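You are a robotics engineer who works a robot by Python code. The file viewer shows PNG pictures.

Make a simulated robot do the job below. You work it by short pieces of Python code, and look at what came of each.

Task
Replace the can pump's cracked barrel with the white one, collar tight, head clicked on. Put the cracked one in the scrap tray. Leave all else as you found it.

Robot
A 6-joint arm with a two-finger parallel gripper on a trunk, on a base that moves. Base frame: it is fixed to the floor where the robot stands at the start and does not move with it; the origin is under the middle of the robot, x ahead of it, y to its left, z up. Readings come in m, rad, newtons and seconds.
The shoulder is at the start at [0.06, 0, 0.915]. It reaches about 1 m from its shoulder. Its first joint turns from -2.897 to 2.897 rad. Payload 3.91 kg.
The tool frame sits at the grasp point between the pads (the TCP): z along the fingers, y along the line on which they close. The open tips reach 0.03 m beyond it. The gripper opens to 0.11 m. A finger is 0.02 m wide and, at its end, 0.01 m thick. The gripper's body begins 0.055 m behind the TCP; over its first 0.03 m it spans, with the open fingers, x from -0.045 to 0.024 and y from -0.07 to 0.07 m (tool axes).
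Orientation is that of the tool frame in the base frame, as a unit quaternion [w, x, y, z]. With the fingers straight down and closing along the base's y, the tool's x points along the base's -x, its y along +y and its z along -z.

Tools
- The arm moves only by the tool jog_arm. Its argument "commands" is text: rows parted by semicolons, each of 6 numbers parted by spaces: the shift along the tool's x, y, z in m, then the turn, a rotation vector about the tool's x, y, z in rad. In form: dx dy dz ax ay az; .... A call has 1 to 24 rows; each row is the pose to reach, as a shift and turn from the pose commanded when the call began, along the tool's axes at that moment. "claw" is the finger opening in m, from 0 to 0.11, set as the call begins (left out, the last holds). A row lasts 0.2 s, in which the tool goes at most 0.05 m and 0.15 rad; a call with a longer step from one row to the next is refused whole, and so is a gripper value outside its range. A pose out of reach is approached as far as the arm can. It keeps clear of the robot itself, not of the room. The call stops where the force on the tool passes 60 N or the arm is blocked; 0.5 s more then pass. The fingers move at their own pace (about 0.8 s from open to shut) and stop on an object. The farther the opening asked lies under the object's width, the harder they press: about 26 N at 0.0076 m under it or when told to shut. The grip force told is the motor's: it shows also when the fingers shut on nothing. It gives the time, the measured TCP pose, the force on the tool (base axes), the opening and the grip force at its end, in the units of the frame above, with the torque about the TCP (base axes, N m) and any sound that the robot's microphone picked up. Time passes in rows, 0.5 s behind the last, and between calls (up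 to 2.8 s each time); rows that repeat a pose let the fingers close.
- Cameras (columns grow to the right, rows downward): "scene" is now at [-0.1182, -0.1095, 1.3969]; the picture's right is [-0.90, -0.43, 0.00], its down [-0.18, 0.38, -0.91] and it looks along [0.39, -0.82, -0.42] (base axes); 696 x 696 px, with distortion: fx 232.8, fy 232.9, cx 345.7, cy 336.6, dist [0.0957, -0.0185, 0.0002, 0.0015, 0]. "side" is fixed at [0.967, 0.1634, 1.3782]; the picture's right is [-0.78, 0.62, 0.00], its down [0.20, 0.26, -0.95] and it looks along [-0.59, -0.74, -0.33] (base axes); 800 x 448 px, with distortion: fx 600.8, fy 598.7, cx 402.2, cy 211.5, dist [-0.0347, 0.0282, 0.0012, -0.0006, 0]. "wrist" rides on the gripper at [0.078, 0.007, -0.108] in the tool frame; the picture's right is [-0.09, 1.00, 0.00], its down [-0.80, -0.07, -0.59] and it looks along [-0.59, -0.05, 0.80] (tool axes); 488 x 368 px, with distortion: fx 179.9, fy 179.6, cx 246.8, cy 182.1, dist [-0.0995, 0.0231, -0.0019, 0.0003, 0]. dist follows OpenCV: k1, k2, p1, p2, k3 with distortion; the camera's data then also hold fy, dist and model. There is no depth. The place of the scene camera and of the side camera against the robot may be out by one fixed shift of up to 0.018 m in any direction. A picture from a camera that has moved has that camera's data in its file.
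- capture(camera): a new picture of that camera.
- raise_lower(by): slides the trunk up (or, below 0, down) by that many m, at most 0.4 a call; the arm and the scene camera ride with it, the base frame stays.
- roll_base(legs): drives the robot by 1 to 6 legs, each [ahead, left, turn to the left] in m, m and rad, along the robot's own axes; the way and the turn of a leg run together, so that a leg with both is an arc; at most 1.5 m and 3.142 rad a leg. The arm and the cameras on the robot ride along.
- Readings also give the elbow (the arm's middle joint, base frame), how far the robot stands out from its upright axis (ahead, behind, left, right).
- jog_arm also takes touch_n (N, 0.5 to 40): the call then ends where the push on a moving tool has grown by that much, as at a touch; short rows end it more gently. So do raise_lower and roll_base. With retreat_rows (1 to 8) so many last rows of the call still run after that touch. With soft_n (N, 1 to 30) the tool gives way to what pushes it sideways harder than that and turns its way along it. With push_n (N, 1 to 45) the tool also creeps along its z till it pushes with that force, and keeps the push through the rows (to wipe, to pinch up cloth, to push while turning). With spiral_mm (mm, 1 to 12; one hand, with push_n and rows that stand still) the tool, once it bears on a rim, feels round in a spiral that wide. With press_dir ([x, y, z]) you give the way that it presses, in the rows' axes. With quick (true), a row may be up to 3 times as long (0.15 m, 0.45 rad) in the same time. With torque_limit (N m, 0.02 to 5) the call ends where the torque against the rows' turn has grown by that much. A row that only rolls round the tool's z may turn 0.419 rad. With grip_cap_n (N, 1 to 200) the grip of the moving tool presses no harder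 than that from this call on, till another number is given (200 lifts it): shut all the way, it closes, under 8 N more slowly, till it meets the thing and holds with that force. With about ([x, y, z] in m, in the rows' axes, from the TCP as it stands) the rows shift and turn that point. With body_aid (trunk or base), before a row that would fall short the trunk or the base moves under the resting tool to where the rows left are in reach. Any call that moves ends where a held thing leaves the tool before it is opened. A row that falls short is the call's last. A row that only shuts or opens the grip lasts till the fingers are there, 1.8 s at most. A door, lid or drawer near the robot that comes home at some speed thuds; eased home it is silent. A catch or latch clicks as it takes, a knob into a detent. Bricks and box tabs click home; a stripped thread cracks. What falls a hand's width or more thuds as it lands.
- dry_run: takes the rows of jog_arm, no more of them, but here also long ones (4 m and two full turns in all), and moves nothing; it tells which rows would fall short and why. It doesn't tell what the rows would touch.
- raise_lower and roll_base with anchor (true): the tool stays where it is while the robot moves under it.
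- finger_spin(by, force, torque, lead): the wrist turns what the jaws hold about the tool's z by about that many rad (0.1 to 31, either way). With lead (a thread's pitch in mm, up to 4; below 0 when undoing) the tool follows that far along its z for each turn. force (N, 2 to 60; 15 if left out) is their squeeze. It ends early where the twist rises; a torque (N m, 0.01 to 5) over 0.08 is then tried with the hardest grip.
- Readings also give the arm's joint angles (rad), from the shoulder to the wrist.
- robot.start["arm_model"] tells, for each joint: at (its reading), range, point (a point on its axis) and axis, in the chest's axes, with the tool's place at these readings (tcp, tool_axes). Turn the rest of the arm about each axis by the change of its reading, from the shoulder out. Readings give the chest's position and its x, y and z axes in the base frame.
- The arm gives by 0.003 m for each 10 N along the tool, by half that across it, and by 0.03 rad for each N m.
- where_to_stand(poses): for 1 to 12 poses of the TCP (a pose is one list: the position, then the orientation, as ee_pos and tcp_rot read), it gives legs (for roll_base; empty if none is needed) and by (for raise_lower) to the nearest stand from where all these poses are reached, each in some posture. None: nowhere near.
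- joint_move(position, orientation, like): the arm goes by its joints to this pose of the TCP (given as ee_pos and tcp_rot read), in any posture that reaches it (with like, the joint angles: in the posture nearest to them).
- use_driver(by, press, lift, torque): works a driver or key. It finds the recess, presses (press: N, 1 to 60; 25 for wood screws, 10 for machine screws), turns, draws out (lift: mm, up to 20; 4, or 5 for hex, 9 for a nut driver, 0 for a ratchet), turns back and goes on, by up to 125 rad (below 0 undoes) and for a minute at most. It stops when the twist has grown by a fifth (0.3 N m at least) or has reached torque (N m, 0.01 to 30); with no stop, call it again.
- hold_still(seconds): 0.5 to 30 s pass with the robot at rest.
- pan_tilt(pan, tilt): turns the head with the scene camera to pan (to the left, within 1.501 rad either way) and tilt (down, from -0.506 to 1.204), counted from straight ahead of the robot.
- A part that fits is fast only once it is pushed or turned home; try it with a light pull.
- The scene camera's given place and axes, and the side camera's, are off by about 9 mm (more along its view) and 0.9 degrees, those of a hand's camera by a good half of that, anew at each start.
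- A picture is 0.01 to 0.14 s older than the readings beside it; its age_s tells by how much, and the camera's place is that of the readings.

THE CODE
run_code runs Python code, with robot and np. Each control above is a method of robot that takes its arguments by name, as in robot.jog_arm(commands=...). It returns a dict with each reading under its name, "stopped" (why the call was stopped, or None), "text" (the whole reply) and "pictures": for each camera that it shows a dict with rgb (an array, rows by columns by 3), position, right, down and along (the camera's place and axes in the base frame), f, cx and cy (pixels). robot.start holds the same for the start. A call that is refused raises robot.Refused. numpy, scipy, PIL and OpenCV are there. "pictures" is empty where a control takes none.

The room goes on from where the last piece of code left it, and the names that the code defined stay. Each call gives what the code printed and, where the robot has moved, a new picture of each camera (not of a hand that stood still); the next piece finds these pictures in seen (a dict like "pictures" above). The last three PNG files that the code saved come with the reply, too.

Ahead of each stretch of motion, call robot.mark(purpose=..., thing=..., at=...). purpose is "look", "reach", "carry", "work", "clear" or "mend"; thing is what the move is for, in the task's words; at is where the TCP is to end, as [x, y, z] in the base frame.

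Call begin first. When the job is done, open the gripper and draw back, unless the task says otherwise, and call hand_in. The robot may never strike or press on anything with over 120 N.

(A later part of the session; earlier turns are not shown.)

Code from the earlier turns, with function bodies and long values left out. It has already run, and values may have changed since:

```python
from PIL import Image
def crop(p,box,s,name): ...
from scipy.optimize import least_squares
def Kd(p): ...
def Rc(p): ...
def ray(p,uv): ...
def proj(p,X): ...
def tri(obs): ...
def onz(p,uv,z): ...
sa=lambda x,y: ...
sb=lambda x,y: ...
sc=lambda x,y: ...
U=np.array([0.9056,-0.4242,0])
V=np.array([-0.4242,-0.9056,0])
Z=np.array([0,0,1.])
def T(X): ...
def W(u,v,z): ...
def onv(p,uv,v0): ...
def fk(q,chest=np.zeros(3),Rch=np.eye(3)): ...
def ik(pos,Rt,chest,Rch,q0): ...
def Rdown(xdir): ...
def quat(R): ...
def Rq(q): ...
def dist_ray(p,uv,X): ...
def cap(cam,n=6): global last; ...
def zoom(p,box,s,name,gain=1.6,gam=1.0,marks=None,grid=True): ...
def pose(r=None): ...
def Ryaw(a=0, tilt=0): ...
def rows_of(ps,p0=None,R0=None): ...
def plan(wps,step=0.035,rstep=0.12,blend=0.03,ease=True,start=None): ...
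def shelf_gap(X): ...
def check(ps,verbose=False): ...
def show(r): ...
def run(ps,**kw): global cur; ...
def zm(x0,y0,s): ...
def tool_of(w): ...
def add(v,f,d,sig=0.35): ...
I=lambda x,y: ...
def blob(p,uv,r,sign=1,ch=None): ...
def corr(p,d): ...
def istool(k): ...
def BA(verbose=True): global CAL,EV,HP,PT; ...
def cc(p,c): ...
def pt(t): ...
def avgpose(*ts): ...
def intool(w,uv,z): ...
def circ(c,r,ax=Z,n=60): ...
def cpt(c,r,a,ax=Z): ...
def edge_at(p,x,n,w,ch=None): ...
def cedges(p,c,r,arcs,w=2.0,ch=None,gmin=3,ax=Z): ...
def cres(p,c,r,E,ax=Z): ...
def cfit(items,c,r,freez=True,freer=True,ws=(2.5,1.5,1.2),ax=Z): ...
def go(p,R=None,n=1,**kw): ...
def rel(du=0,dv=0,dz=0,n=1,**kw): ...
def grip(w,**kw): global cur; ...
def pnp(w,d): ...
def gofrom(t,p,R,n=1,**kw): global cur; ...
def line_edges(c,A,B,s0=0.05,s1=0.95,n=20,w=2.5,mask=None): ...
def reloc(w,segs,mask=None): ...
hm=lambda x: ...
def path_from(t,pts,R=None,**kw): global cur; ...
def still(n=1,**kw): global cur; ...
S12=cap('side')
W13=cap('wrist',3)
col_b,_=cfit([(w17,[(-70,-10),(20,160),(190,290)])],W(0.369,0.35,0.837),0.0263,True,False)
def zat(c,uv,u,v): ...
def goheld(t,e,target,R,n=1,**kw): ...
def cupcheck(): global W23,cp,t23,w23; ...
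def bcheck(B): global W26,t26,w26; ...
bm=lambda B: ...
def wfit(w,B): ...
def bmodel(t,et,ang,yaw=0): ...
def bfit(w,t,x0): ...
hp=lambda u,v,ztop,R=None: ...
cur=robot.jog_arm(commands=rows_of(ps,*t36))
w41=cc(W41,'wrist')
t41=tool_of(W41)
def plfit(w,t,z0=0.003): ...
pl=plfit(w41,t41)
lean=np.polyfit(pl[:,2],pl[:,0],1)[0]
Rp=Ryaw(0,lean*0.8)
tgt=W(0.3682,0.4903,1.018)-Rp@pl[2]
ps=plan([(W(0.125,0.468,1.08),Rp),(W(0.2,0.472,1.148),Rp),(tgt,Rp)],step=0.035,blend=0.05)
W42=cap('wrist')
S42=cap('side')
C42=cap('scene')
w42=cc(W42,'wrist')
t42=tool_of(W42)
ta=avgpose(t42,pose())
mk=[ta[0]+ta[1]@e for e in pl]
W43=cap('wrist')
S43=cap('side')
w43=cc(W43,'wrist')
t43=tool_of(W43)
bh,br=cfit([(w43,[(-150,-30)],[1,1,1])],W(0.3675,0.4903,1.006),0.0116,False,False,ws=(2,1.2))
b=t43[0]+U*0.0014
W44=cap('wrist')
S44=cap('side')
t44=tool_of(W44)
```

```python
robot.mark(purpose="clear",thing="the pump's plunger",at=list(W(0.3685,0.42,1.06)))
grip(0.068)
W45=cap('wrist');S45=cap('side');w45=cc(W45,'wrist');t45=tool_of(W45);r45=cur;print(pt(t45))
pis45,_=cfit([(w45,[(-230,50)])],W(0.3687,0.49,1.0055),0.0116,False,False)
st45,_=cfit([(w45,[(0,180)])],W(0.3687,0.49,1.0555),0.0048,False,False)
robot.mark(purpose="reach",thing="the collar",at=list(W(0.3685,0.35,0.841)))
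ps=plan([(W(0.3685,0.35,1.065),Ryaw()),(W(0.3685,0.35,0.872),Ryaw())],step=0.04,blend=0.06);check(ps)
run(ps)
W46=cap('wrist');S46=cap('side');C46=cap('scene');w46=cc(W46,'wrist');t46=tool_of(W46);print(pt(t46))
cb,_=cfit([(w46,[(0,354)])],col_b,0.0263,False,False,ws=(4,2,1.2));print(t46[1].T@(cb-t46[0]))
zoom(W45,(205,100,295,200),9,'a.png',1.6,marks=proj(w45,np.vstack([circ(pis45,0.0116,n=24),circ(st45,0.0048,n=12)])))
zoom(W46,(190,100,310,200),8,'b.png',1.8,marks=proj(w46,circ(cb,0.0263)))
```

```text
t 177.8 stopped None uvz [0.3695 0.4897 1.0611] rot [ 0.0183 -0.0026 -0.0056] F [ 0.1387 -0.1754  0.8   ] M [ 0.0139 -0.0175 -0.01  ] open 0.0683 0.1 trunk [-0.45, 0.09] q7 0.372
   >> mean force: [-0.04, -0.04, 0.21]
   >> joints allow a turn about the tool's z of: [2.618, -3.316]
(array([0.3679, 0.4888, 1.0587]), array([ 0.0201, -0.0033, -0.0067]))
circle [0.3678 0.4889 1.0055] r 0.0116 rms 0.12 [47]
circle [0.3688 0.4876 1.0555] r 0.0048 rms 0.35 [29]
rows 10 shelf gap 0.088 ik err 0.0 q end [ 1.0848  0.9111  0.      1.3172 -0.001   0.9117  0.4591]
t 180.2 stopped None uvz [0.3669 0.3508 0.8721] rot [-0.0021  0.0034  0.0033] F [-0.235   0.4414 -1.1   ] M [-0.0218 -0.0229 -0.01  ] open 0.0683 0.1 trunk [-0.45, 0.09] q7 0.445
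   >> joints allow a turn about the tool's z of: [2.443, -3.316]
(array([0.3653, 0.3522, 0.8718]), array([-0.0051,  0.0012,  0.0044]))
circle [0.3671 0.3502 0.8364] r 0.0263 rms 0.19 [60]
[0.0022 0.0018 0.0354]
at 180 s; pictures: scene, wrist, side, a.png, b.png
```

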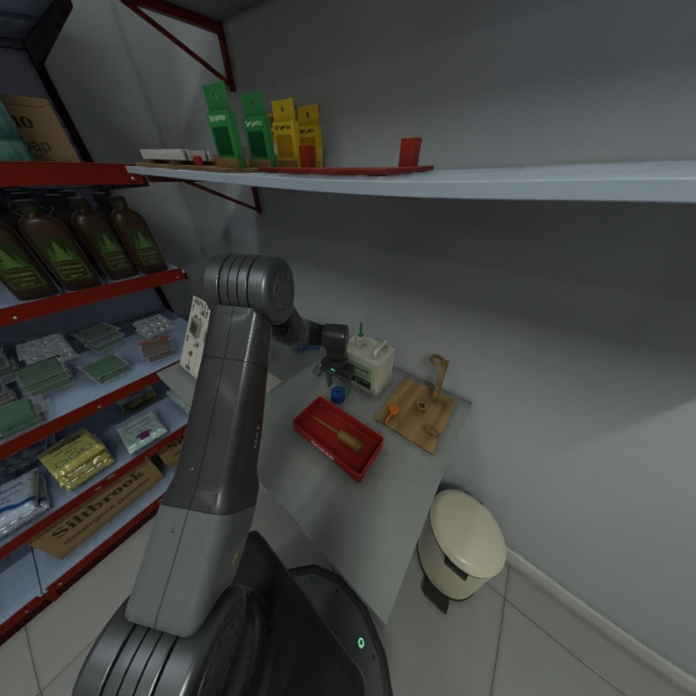

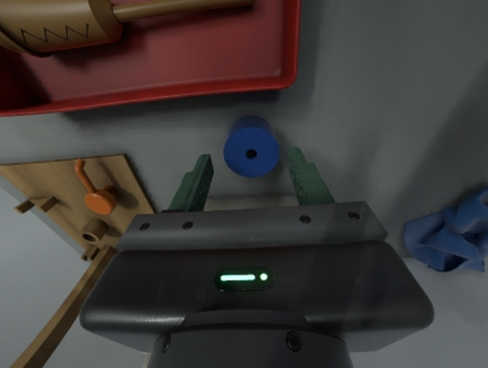

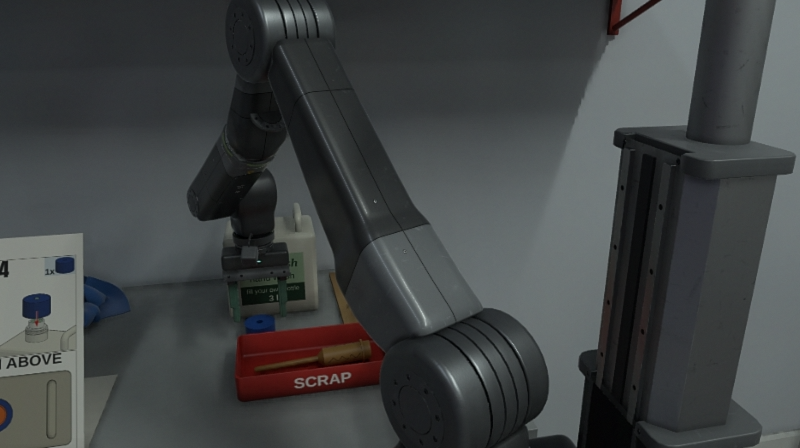

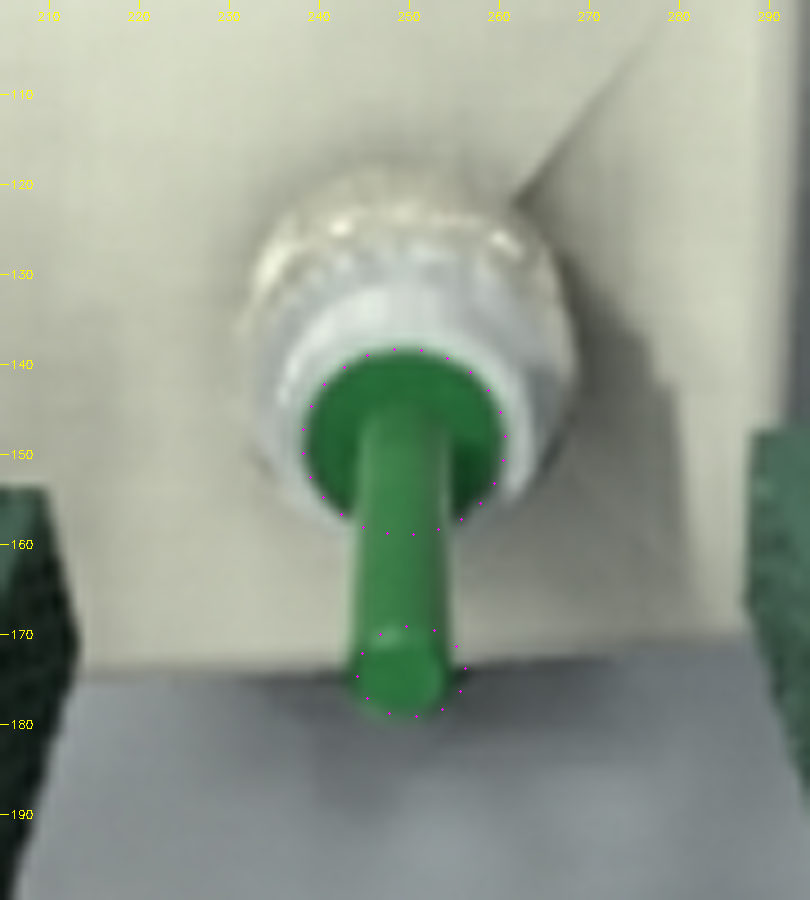

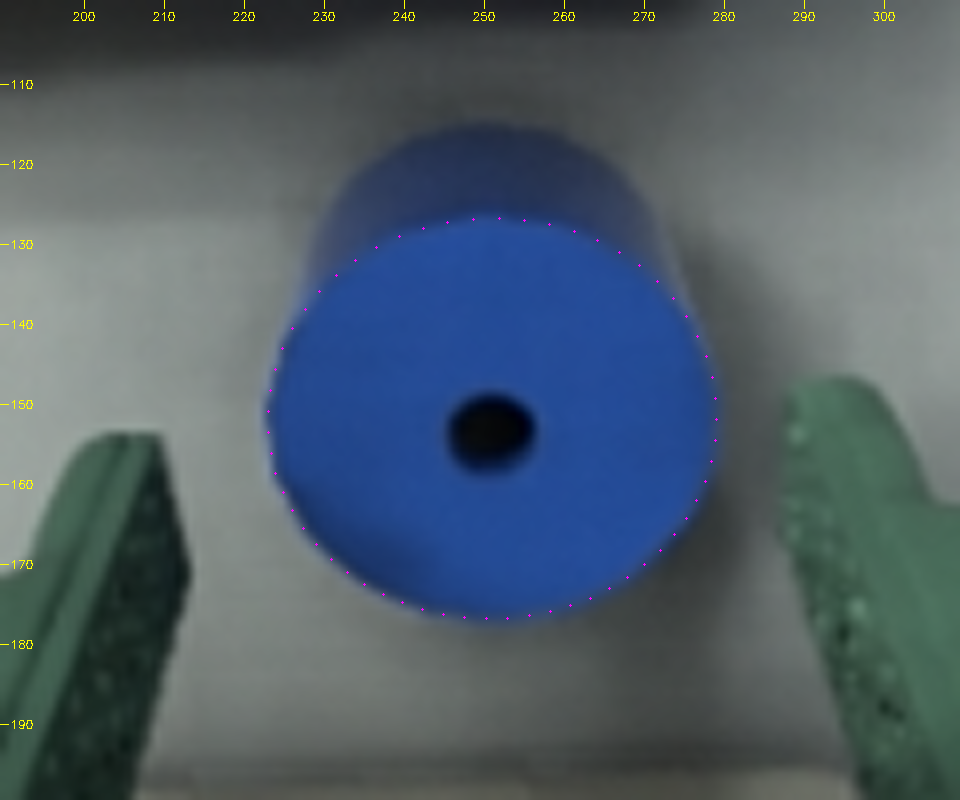

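```python
gofrom(t46,cb+Z*0.0045+V*0.0003-U*0.0003,Ryaw(),3,claw=0.063)
def colfit(z=0.0045):
    w=cap('wrist',4);wc=cc(w,'wrist');t=tool_of(w)
    c,_=cfit([(wc,[(-70,-10),(20,65),(115,160),(190,290)])],t[0]+t[1]@np.array([0,0,z]),0.0263,True,False,ws=(4,2,1.2),ax=-t[1][:,2]);e=t[1].T@(c-t[0]);print('collar in tool',e);return w,wc,t,e
W47,w47,t47,e=colfit()
path_from(t47,[t47[0]+t47[1]@np.array([0.75*e[0],0.75*e[1],0])]*2,claw=0.0)
W48,w48,t48,e_col=colfit()
zoom(W48,(190,100,310,210),8,'b.png',1.8)
```

```text
t 181.2 stopped None uvz [0.37   0.3493 0.8416] rot [ 0.0006  0.0028 -0.0039] F [-0.5319 -0.1926 -0.9   ] M [ 0.    0.   -0.04] open 0.0634 0.0 trunk [-0.45, 0.09] q7 0.461
   >> joints allow a turn about the tool's z of: [2.443, -3.316]
circle [0.3687 0.3493 0.8376] r 0.0263 rms 0.24 [43]
collar in tool [ 0.0004 -0.0009  0.0035]
t 182.4 stopped None uvz [0.3704 0.3497 0.8421] rot [ 0.0084  0.0054 -0.0056] F [ 0.5009 -0.3451  0.2   ] M [ 0.0586 -0.0164  0.03  ] open 0.0536 25.7 trunk [-0.45, 0.09] q7 0.452
   >> joints allow a turn about the tool's z of: [2.443, -3.316]
circle [0.3696 0.3487 0.838 ] r 0.0263 rms 0.25 [42]
collar in tool [0.     0.0001 0.0038]
at 182 s; pictures: scene, wrist, side, b.png
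```

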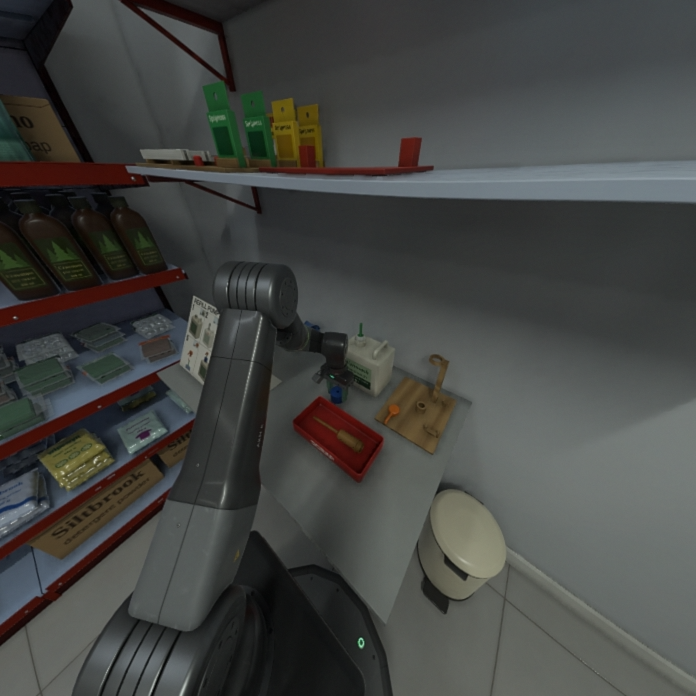

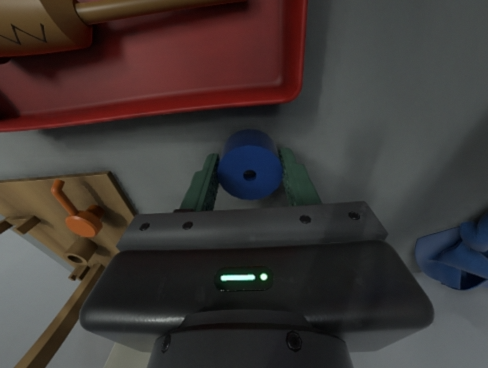

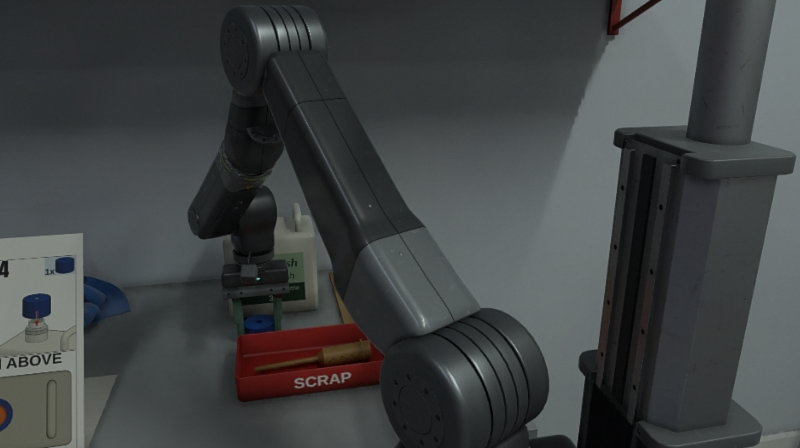

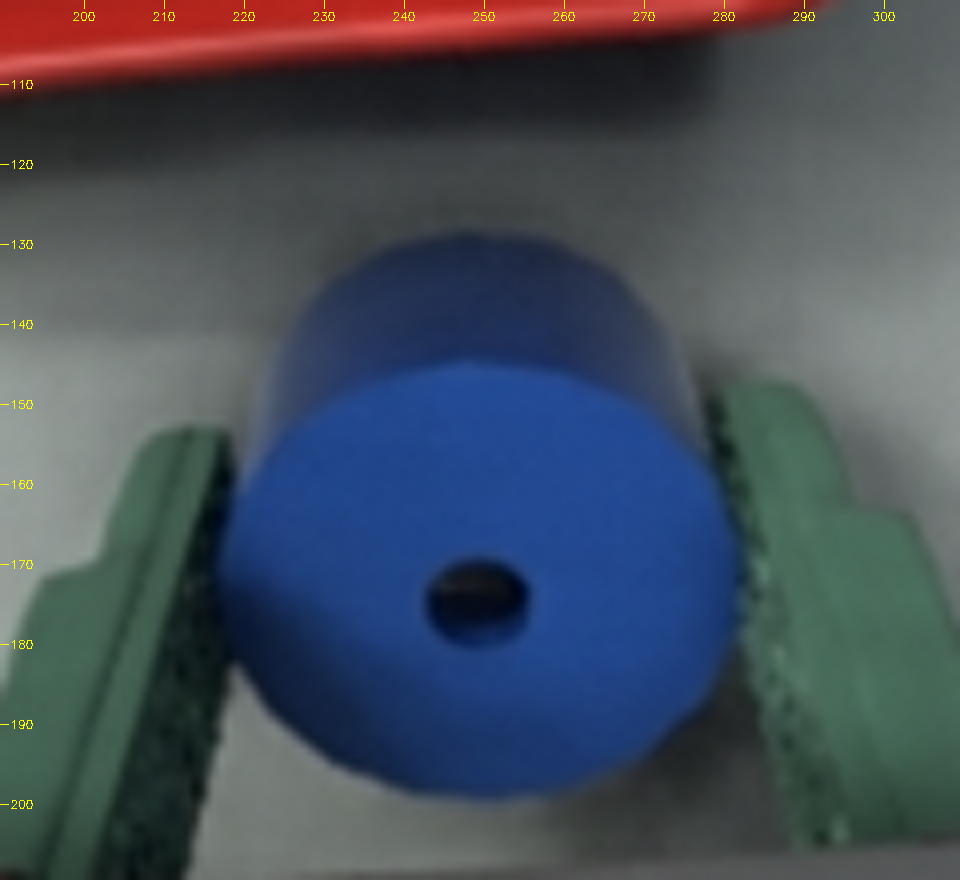

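```python
robot.mark(purpose="carry",thing="the collar",at=list(W(0.3686,0.4903,1.025)))
p,R=pose()
ps=plan([(W(0.369,0.35,1.03),Ryaw()),(W(0.3685,0.39,1.115),Ryaw()),(W(0.3685,0.4895,1.115),Ryaw()),(W(0.3685,0.4895,1.071),Ryaw())],step=0.035,blend=0.022);check(ps)
for a,_ in ps[-6:]: print(T(a))
run(ps)
# static edge points from the view W45, to place later views against it
def refpts(w,segs):
    out=[]
    for (a,b,z) in segs:
        A,B=onz(w,a,z),onz(w,b,z)
        for X,e,n in line_edges(w,A,B,n=12,w=3): out.append((onz(w,e,z),(B-A)/np.linalg.norm(B-A)))
    return out
zoom(W45,(40,20,320,215),5,'c.png',1.6)
REF=refpts(w45,[((294,88),(291,140),0.958),((152,108),(172,165),0.958),((60,48),(115,39),0.807),((155,38),(165,80),0.807),((56,53),(102,140),0.807),((195,81.5),(265,75.5),0.93),((305,165),(360,162),0.803)])
def reloc2(w,REF):
    c=cc(w,'wrist');c2=c;X=np.array([a for a,_ in REF]);D=np.array([b for _,b in REF])
    for ww in (3,1.5):
        x=proj(c2,X);t=proj(c2,X+D*1e-3)-x;nn=np.c_[t[:,1],-t[:,0]]/np.linalg.norm(t,axis=1)[:,None]
        o=[edge_at(c2,xi,ni,ww) if 6<xi[0]<481 and 6<xi[1]<198 else (xi,0,False) for xi,ni in zip(x,nn)];m=np.array([ok and g>3 for _,g,ok in o]);e=np.array([a for a,_,_ in o])
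        s=least_squares(lambda d:np.r_[((proj(corr(c,d*1e-3),X[m])-e[m])*nn[m]).sum(1)/0.4,d/np.r_[[.8]*3,[1.5]*3]],np.zeros(6),loss='soft_l1',diff_step=None);c2=corr(c,s.x*1e-3)
    p,R=tool_of(w);Dm=Rc(c2).T@Rc(c);t=(c2['position']+Dm@(p-c['position']),Dm@R);print('reloc',pt(t),m.sum(),'rms',(0.4*np.sqrt((s.fun[:-6]**2).mean())).round(2));return c2,t
W49=cap('wrist');S49=cap('side');C49=cap('scene');print(pt(tool_of(W49)))
c49,t49=reloc2(W49,REF)
ST=onz(w45,(249.0,174.3),1.0555);print('stem',T(ST),'in tool',t49[1].T@(ST-t49[0]))
zoom(W49,(40,20,380,215),4,'a.png',1.8,marks=proj(c49,[a for a,_ in REF]))
Image.fromarray(np.hstack([zoom(s,(225,155,280,235),10,None,2.0) for s in (S45,S49)]+[zoom(W49,(230,150,270,200),16,None,2.2)])).save('b.png')
```

```text
rows 14 shelf gap 0.064 ik err 0.0 q end [ 1.174   1.0015  0.      0.5177 -0.0005  1.6211  0.3693]
[0.3686 0.3906 1.1082]
[0.3685 0.419  1.115 ]
[0.3685 0.4517 1.115 ]
[0.3685 0.4812 1.1117]
[0.3685 0.4895 1.0874]
[0.3685 0.4895 1.071 ]
t 185.7 stopped None uvz [0.372  0.4892 1.0705] rot [ 0.0011 -0.0017  0.005 ] F [-1.0948 -0.9228  0.1   ] M [ 0.0266  0.0096 -0.01  ] open 0.0536 25.6 trunk [-0.45, 0.09] q7 0.367
   >> joints allow a turn about the tool's z of: [2.618, -3.316]
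(array([0.3702, 0.4876, 1.0712]), array([ 0.0007, -0.0014,  0.0038]))
reloc (array([0.37  , 0.4886, 1.069 ]), array([ 0.0059, -0.002 ,  0.0023])) 84 rms 0.48
stem [0.3678 0.4876 1.0555] in tool [ 0.001  -0.0022  0.0135]
at 186 s; pictures: scene, wrist, side, c.png, a.png, b.png
```

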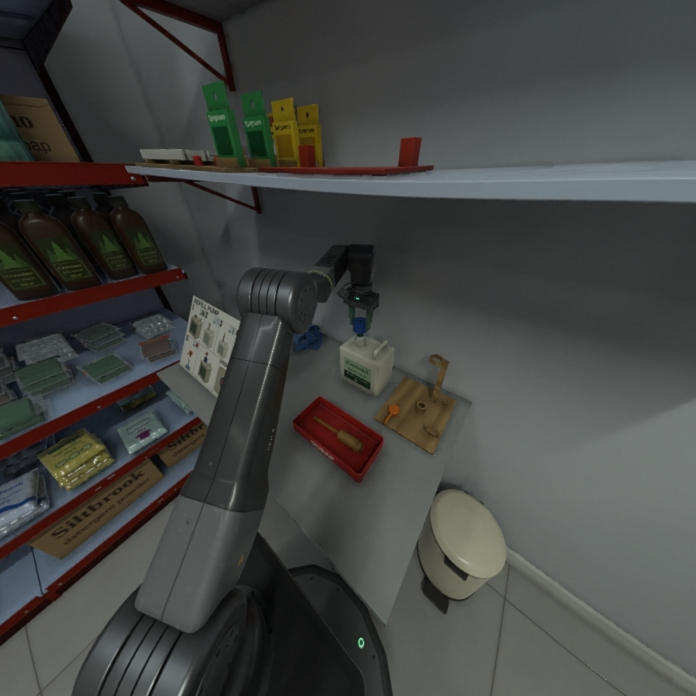

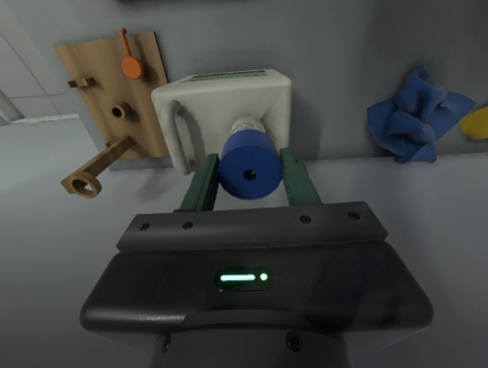

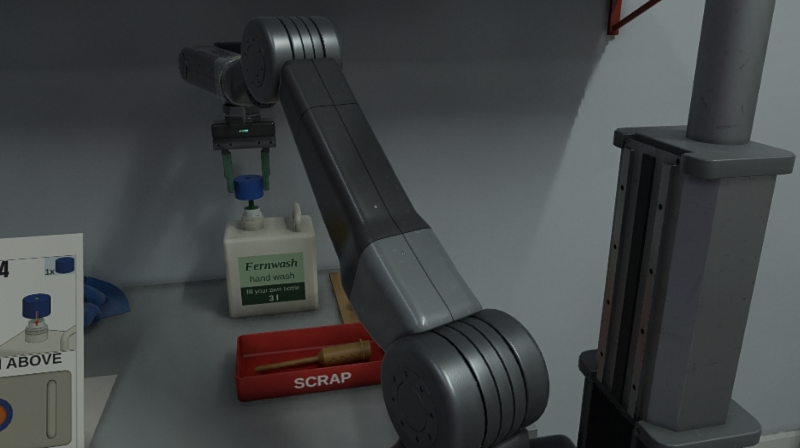

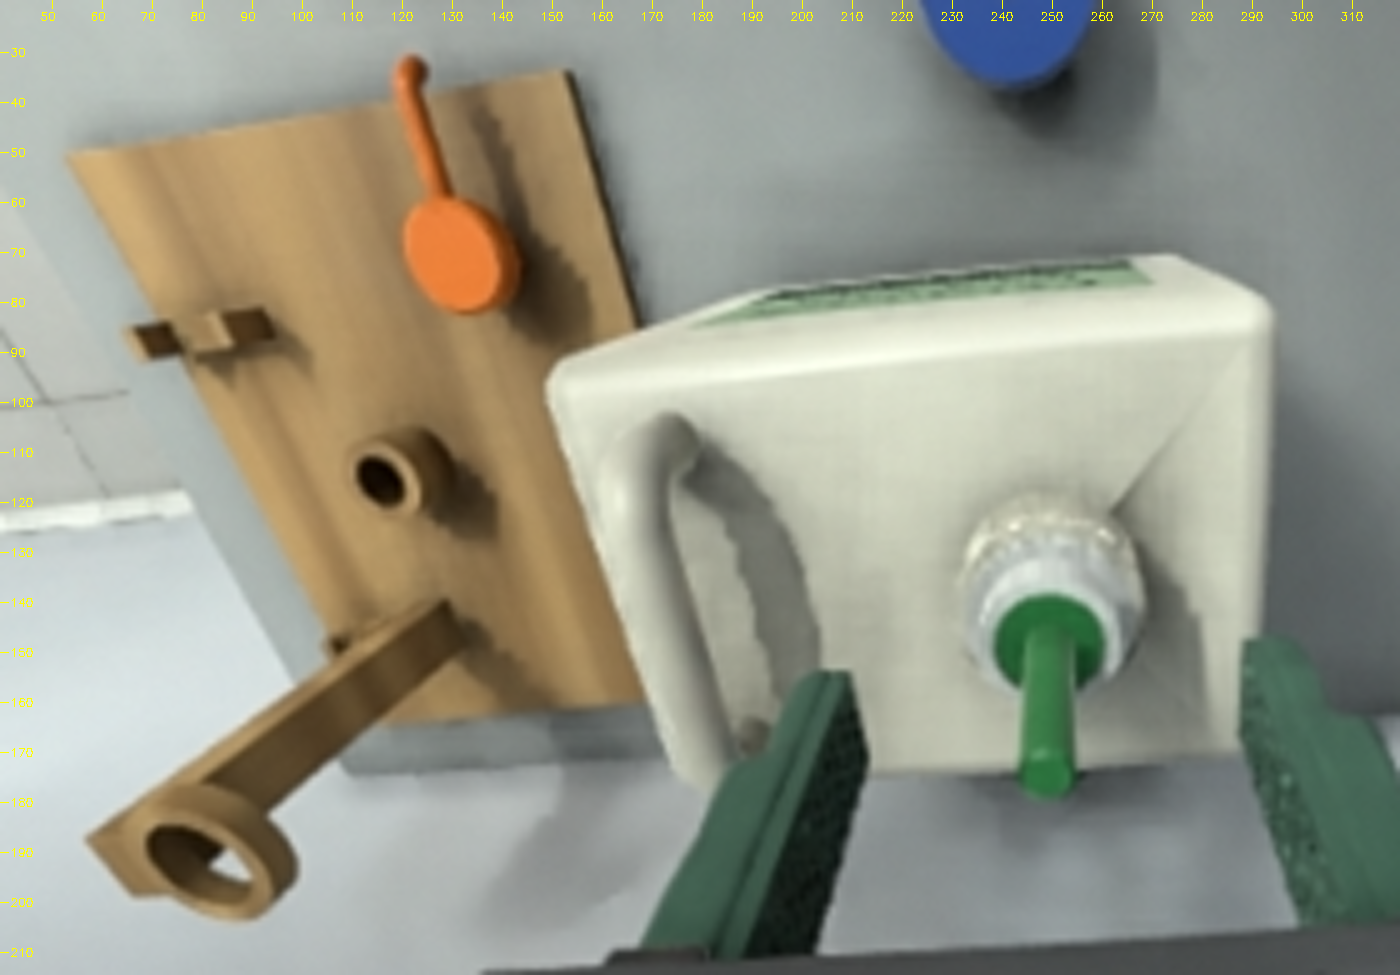

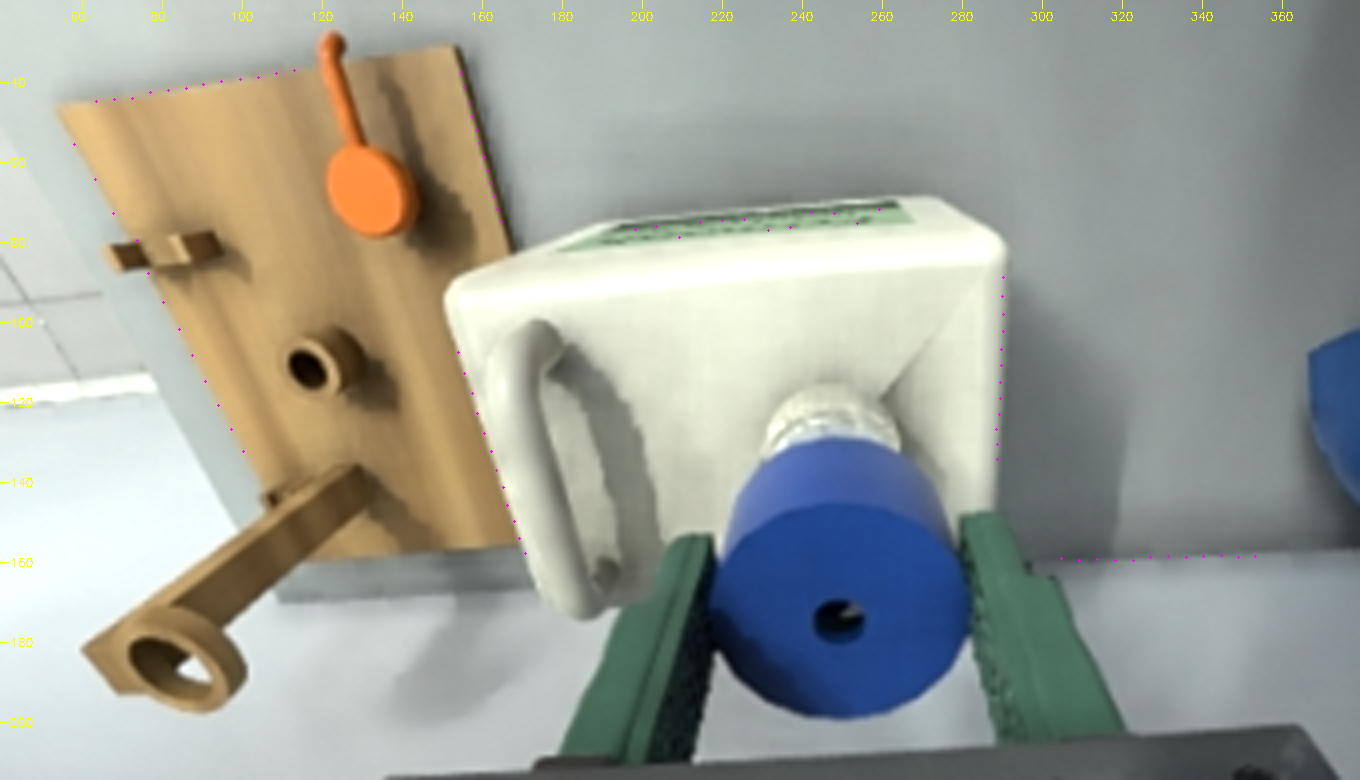

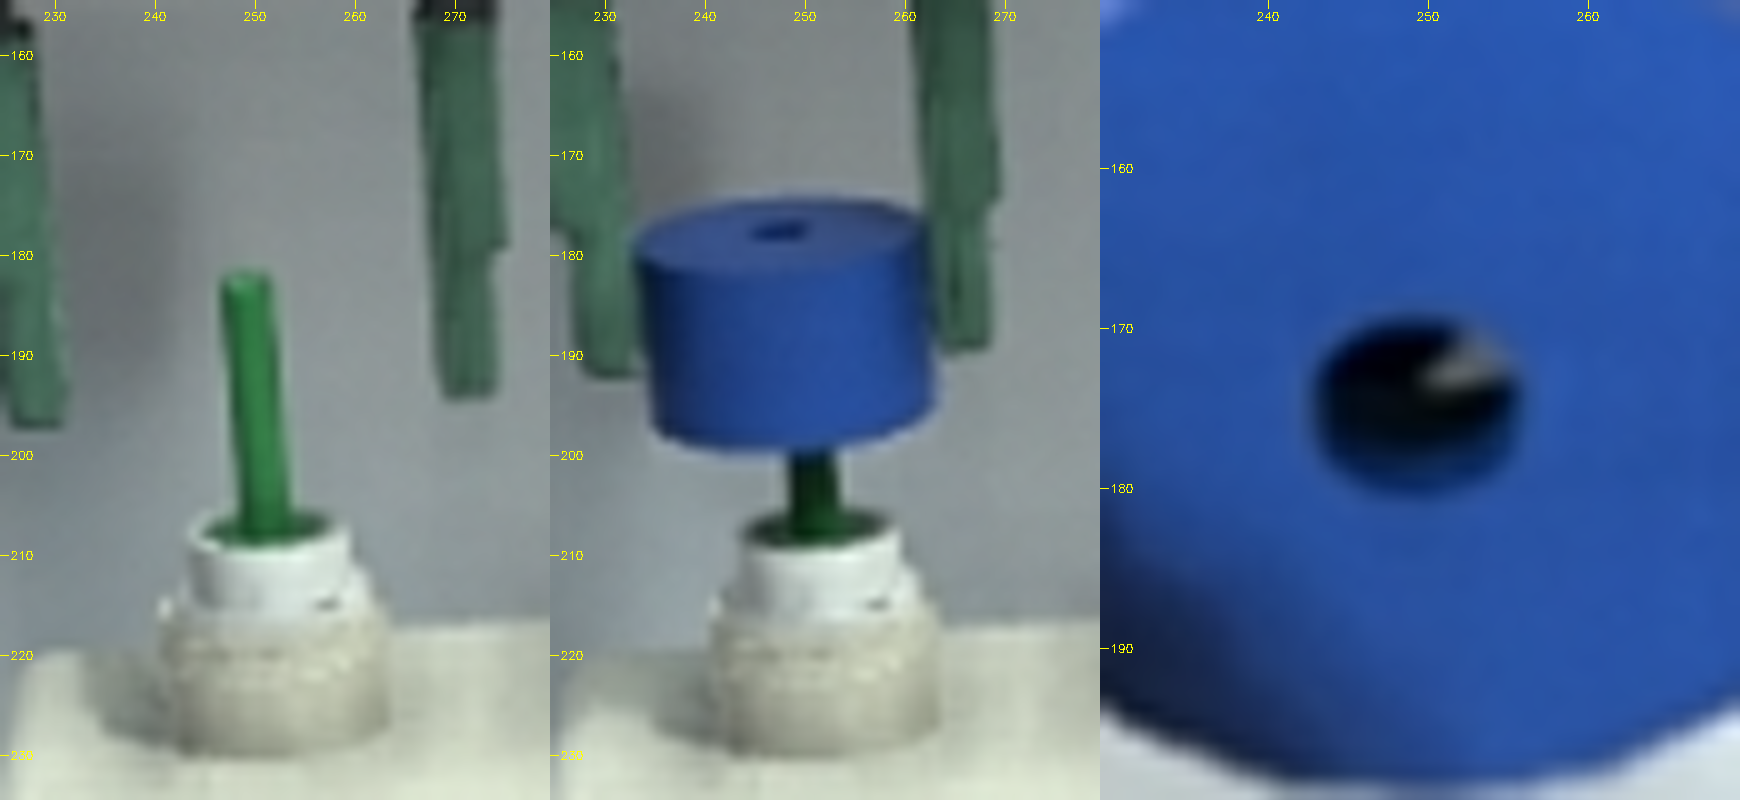

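```python
b=t49[0]-U*0.0018-V*0.0008
path_from(t49,[b-Z*d for d in [0.001,0.003,0.006,0.009,0.013,0.018,0.024,0.030]],touch_n=3)
W50=cap('wrist');S50=cap('side');c50,t50=reloc2(W50,REF);print('stem in tool',t50[1].T@(ST-t50[0]))
Image.fromarray(np.hstack([zoom(S50,(225,155,280,235),10,None,2.0),zoom(W50,(230,150,270,200),16,None,2.2)])).save('b.png')
```

```text
t 187.7 stopped None uvz [0.3669 0.4882 1.04  ] rot [ 0.0011 -0.0017  0.005 ] F [ 0.744   0.6454 -1.3   ] M [ 0.0266  0.0096 -0.01  ] open 0.0536 26.4 trunk [-0.45, 0.09] q7 0.361
   >> joints allow a turn about the tool's z of: [2.618, -3.316]
reloc (array([0.3658, 0.4872, 1.0387]), array([ 0.0052, -0.0024,  0.0012])) 80 rms 0.28
stem in tool [-0.0003  0.002  -0.0168]
at 188 s; pictures: scene, wrist, side, b.png
```

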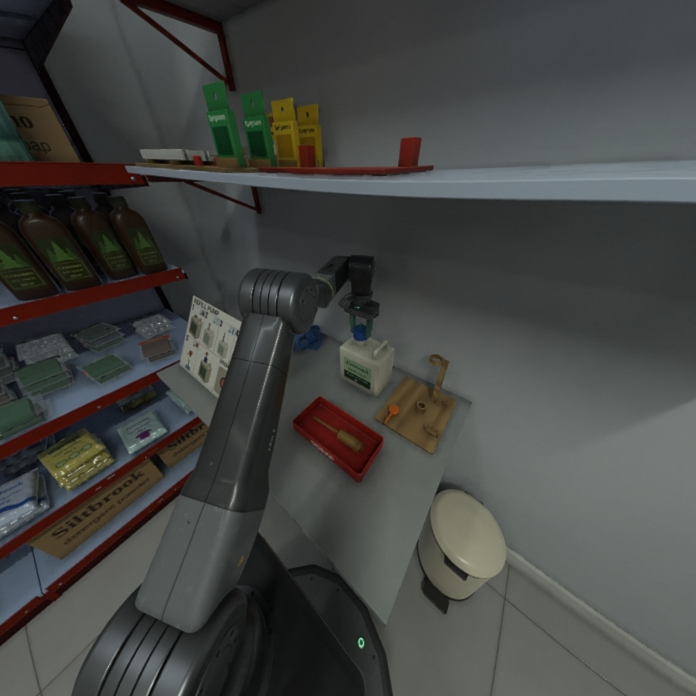

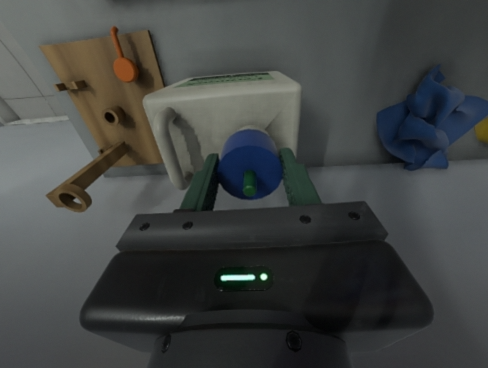

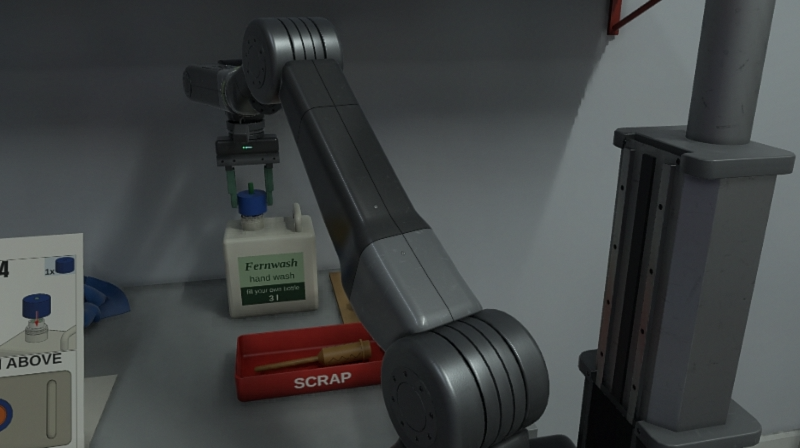

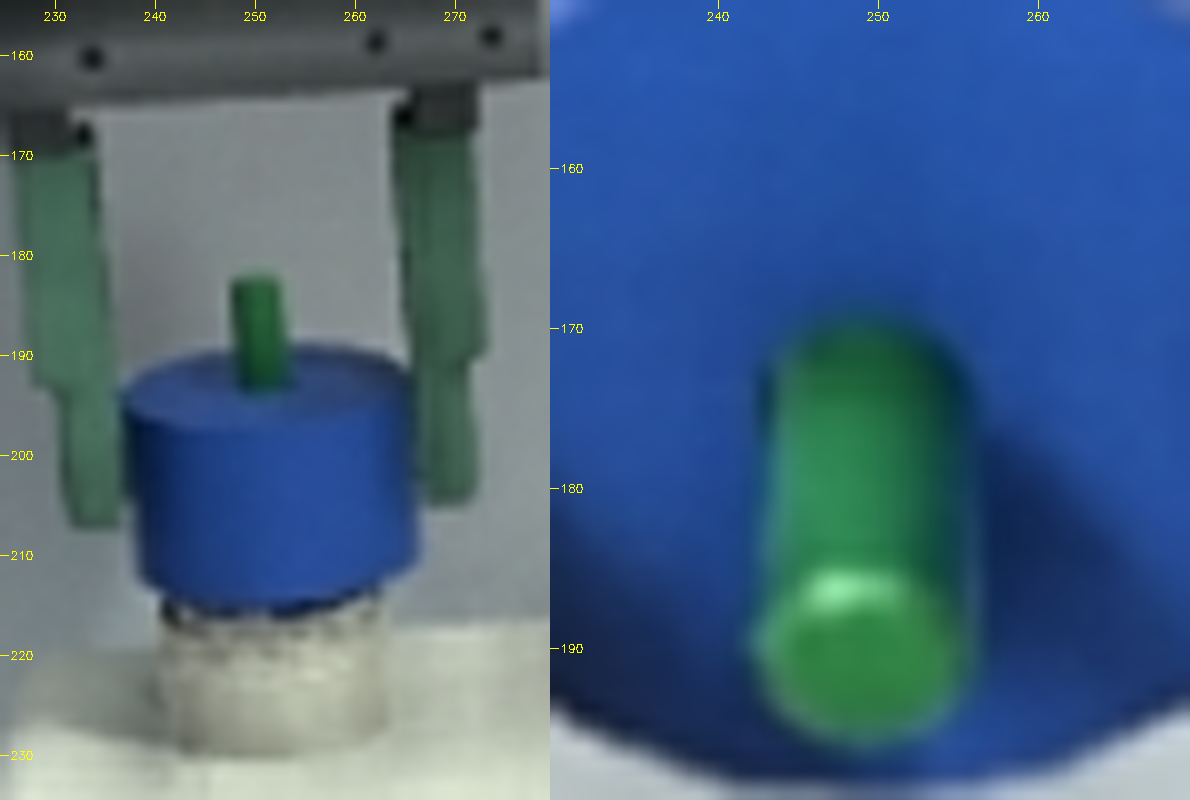

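```python
b=t50[0]+U*0.0017+V*0.0018
path_from(t50,[b-Z*d for d in [0.002,0.006,0.01,0.013,0.016,0.019,0.022]],touch_n=4)
W51=cap('wrist');S51=cap('side');c51,t51=reloc2(W51,REF);print(pt(tool_of(W51)))
Image.fromarray(np.hstack([zoom(s,(225,155,280,235),10,None,2.0) for s in (S12,S51)])).save('b.png')
Image.fromarray(np.hstack([zoom(w,(130,60,320,215),4,None,1.6) for w in (W13,W51)])).save('a.png')
```

```text
t 189.4 stopped stopped in row 6: the force on the tool changed by as much as was asked; the commanded pose now lies on the row's line, as far along as the tool got uvz [0.3686 0.49   1.0289] rot [ 0.0011 -0.0017  0.005 ] F [ 0.2178  0.2293 -0.9   ] M [-0.0085 -0.0181 -0.03  ] open 0.0536 26.0 trunk [-0.45, 0.09] q7 0.363
   >> joints allow a turn about the tool's z of: [2.618, -3.316]
   >> stopped in row 6: the force on the tool changed by as much as was asked; the commanded pose now lies on the row's line, as far along as the tool got
reloc (array([0.3679, 0.492 , 1.0262]), array([ 0.0138, -0.003 , -0.0005])) 82 rms 0.39
(array([0.368 , 0.4893, 1.0285]), array([ 0.0017, -0.0007,  0.0045]))
at 189 s; pictures: scene, wrist, side, b.png, a.png
```

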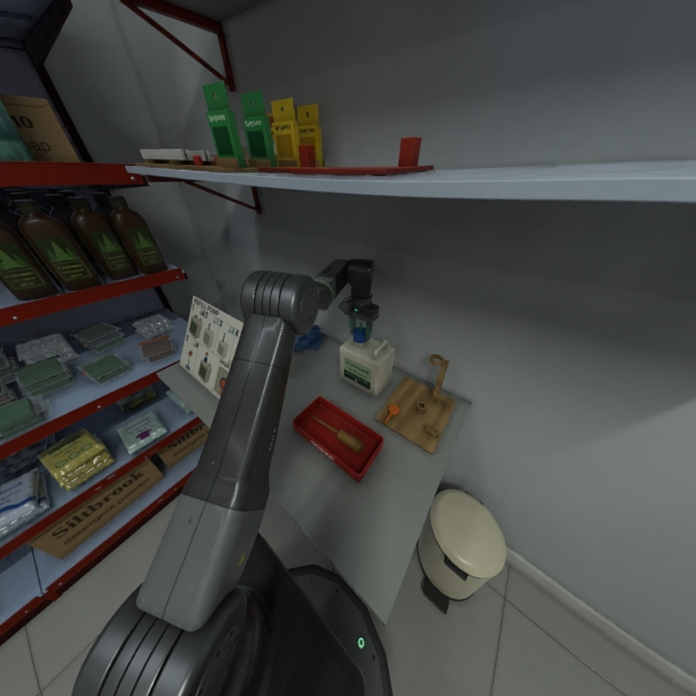

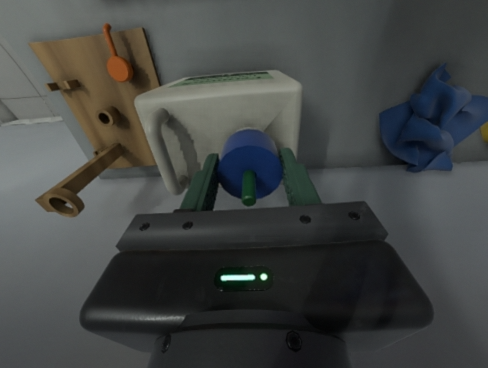

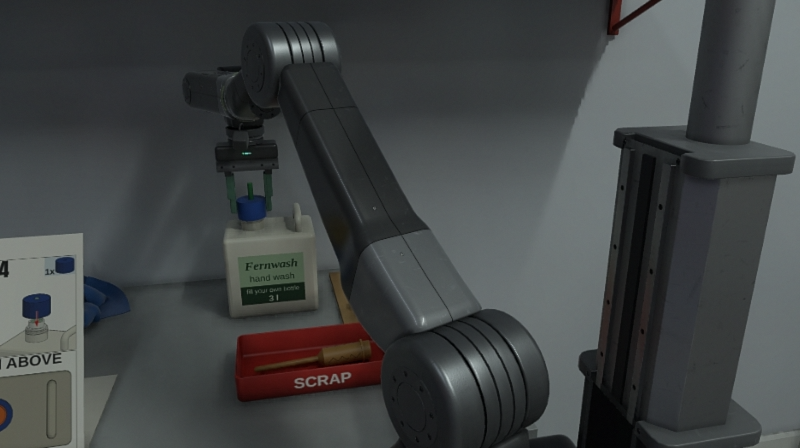

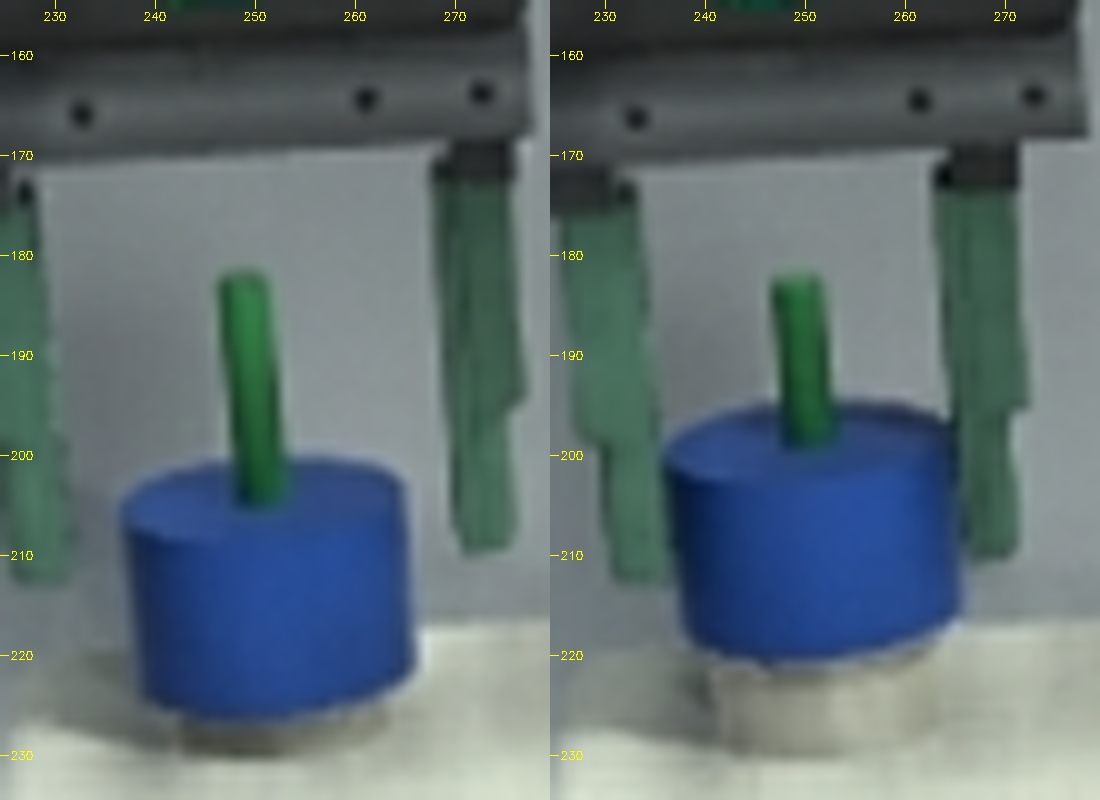

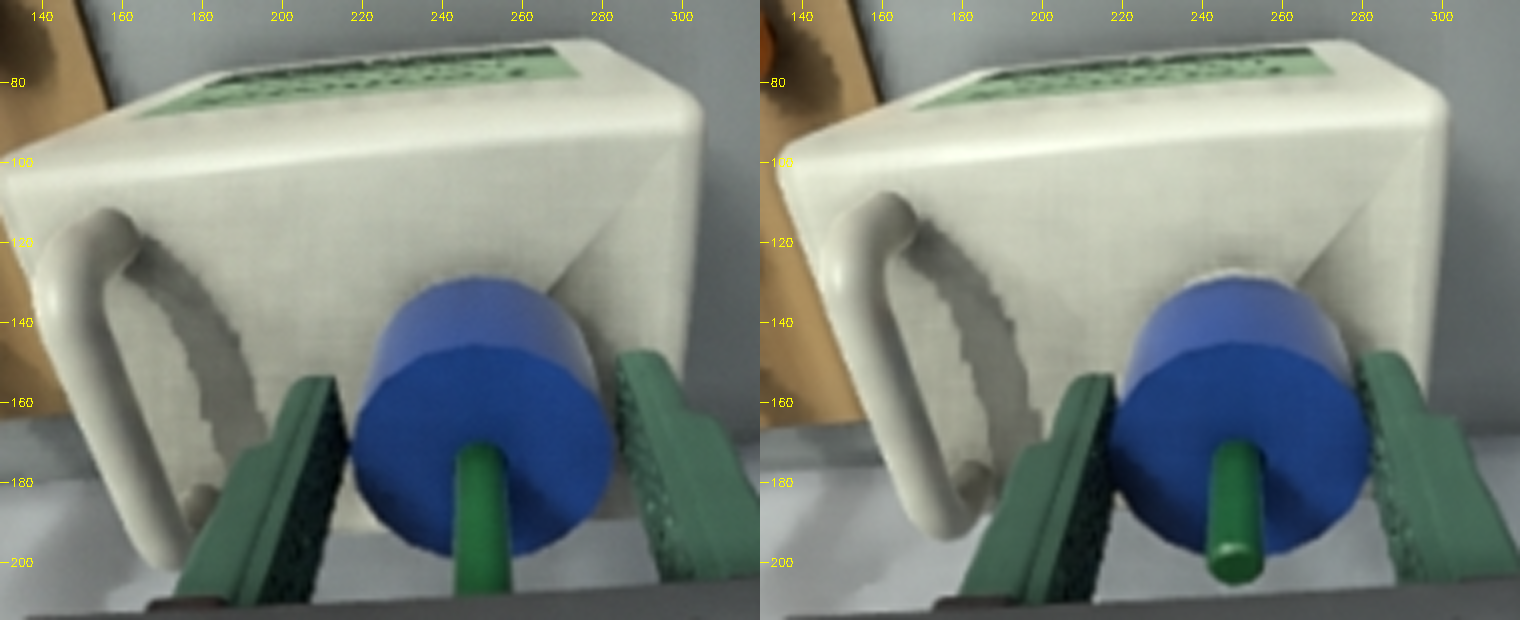

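```python
robot.mark(purpose="work",thing="the collar",at=list(W(0.3686,0.4903,1.017)))
def roll(a,step=0.3,**kw):
    global cur
    n=int(np.ceil(abs(a)/step))
    cur=robot.jog_arm(commands='; '.join('0 0 0 0 0 %.4f'%(a*k/n) for k in range(1,n+1)),**kw);show(cur);return cur
def colh(S):
    ys=[edge_at(S,np.array([x,y0]),np.array([0,1.]),5,ch=[1,1,-1])[0][1] for x,y0 in [(247.,223.5),(250.,223.5),(253.,223.5)]]
    return np.mean(ys)
roll(2.5,0.25,push_n=4,torque_limit=0.3)
S52=cap('side');W52=cap('wrist',3);print(colh(S12),colh(S51),colh(S52))
Image.fromarray(np.hstack([zoom(s,(215,145,325,325),5,None,2.0) for s in (S51,S52)])).save('b.png')
```

```text
t 191.8 stopped None uvz [0.371  0.4917 1.0258] rot [-0.0034  0.0103 -2.4981] F [2.8412 9.6017 3.1   ] M [0.011  0.0942 0.02  ] open 0.0536 25.8 trunk [-0.45, 0.09] q7 2.869
   >> joints allow a turn about the tool's z of: [0.0, -5.76]
226.46666666666667 220.6 222.86666666666665
at 192 s; pictures: scene, wrist, side, b.png
```

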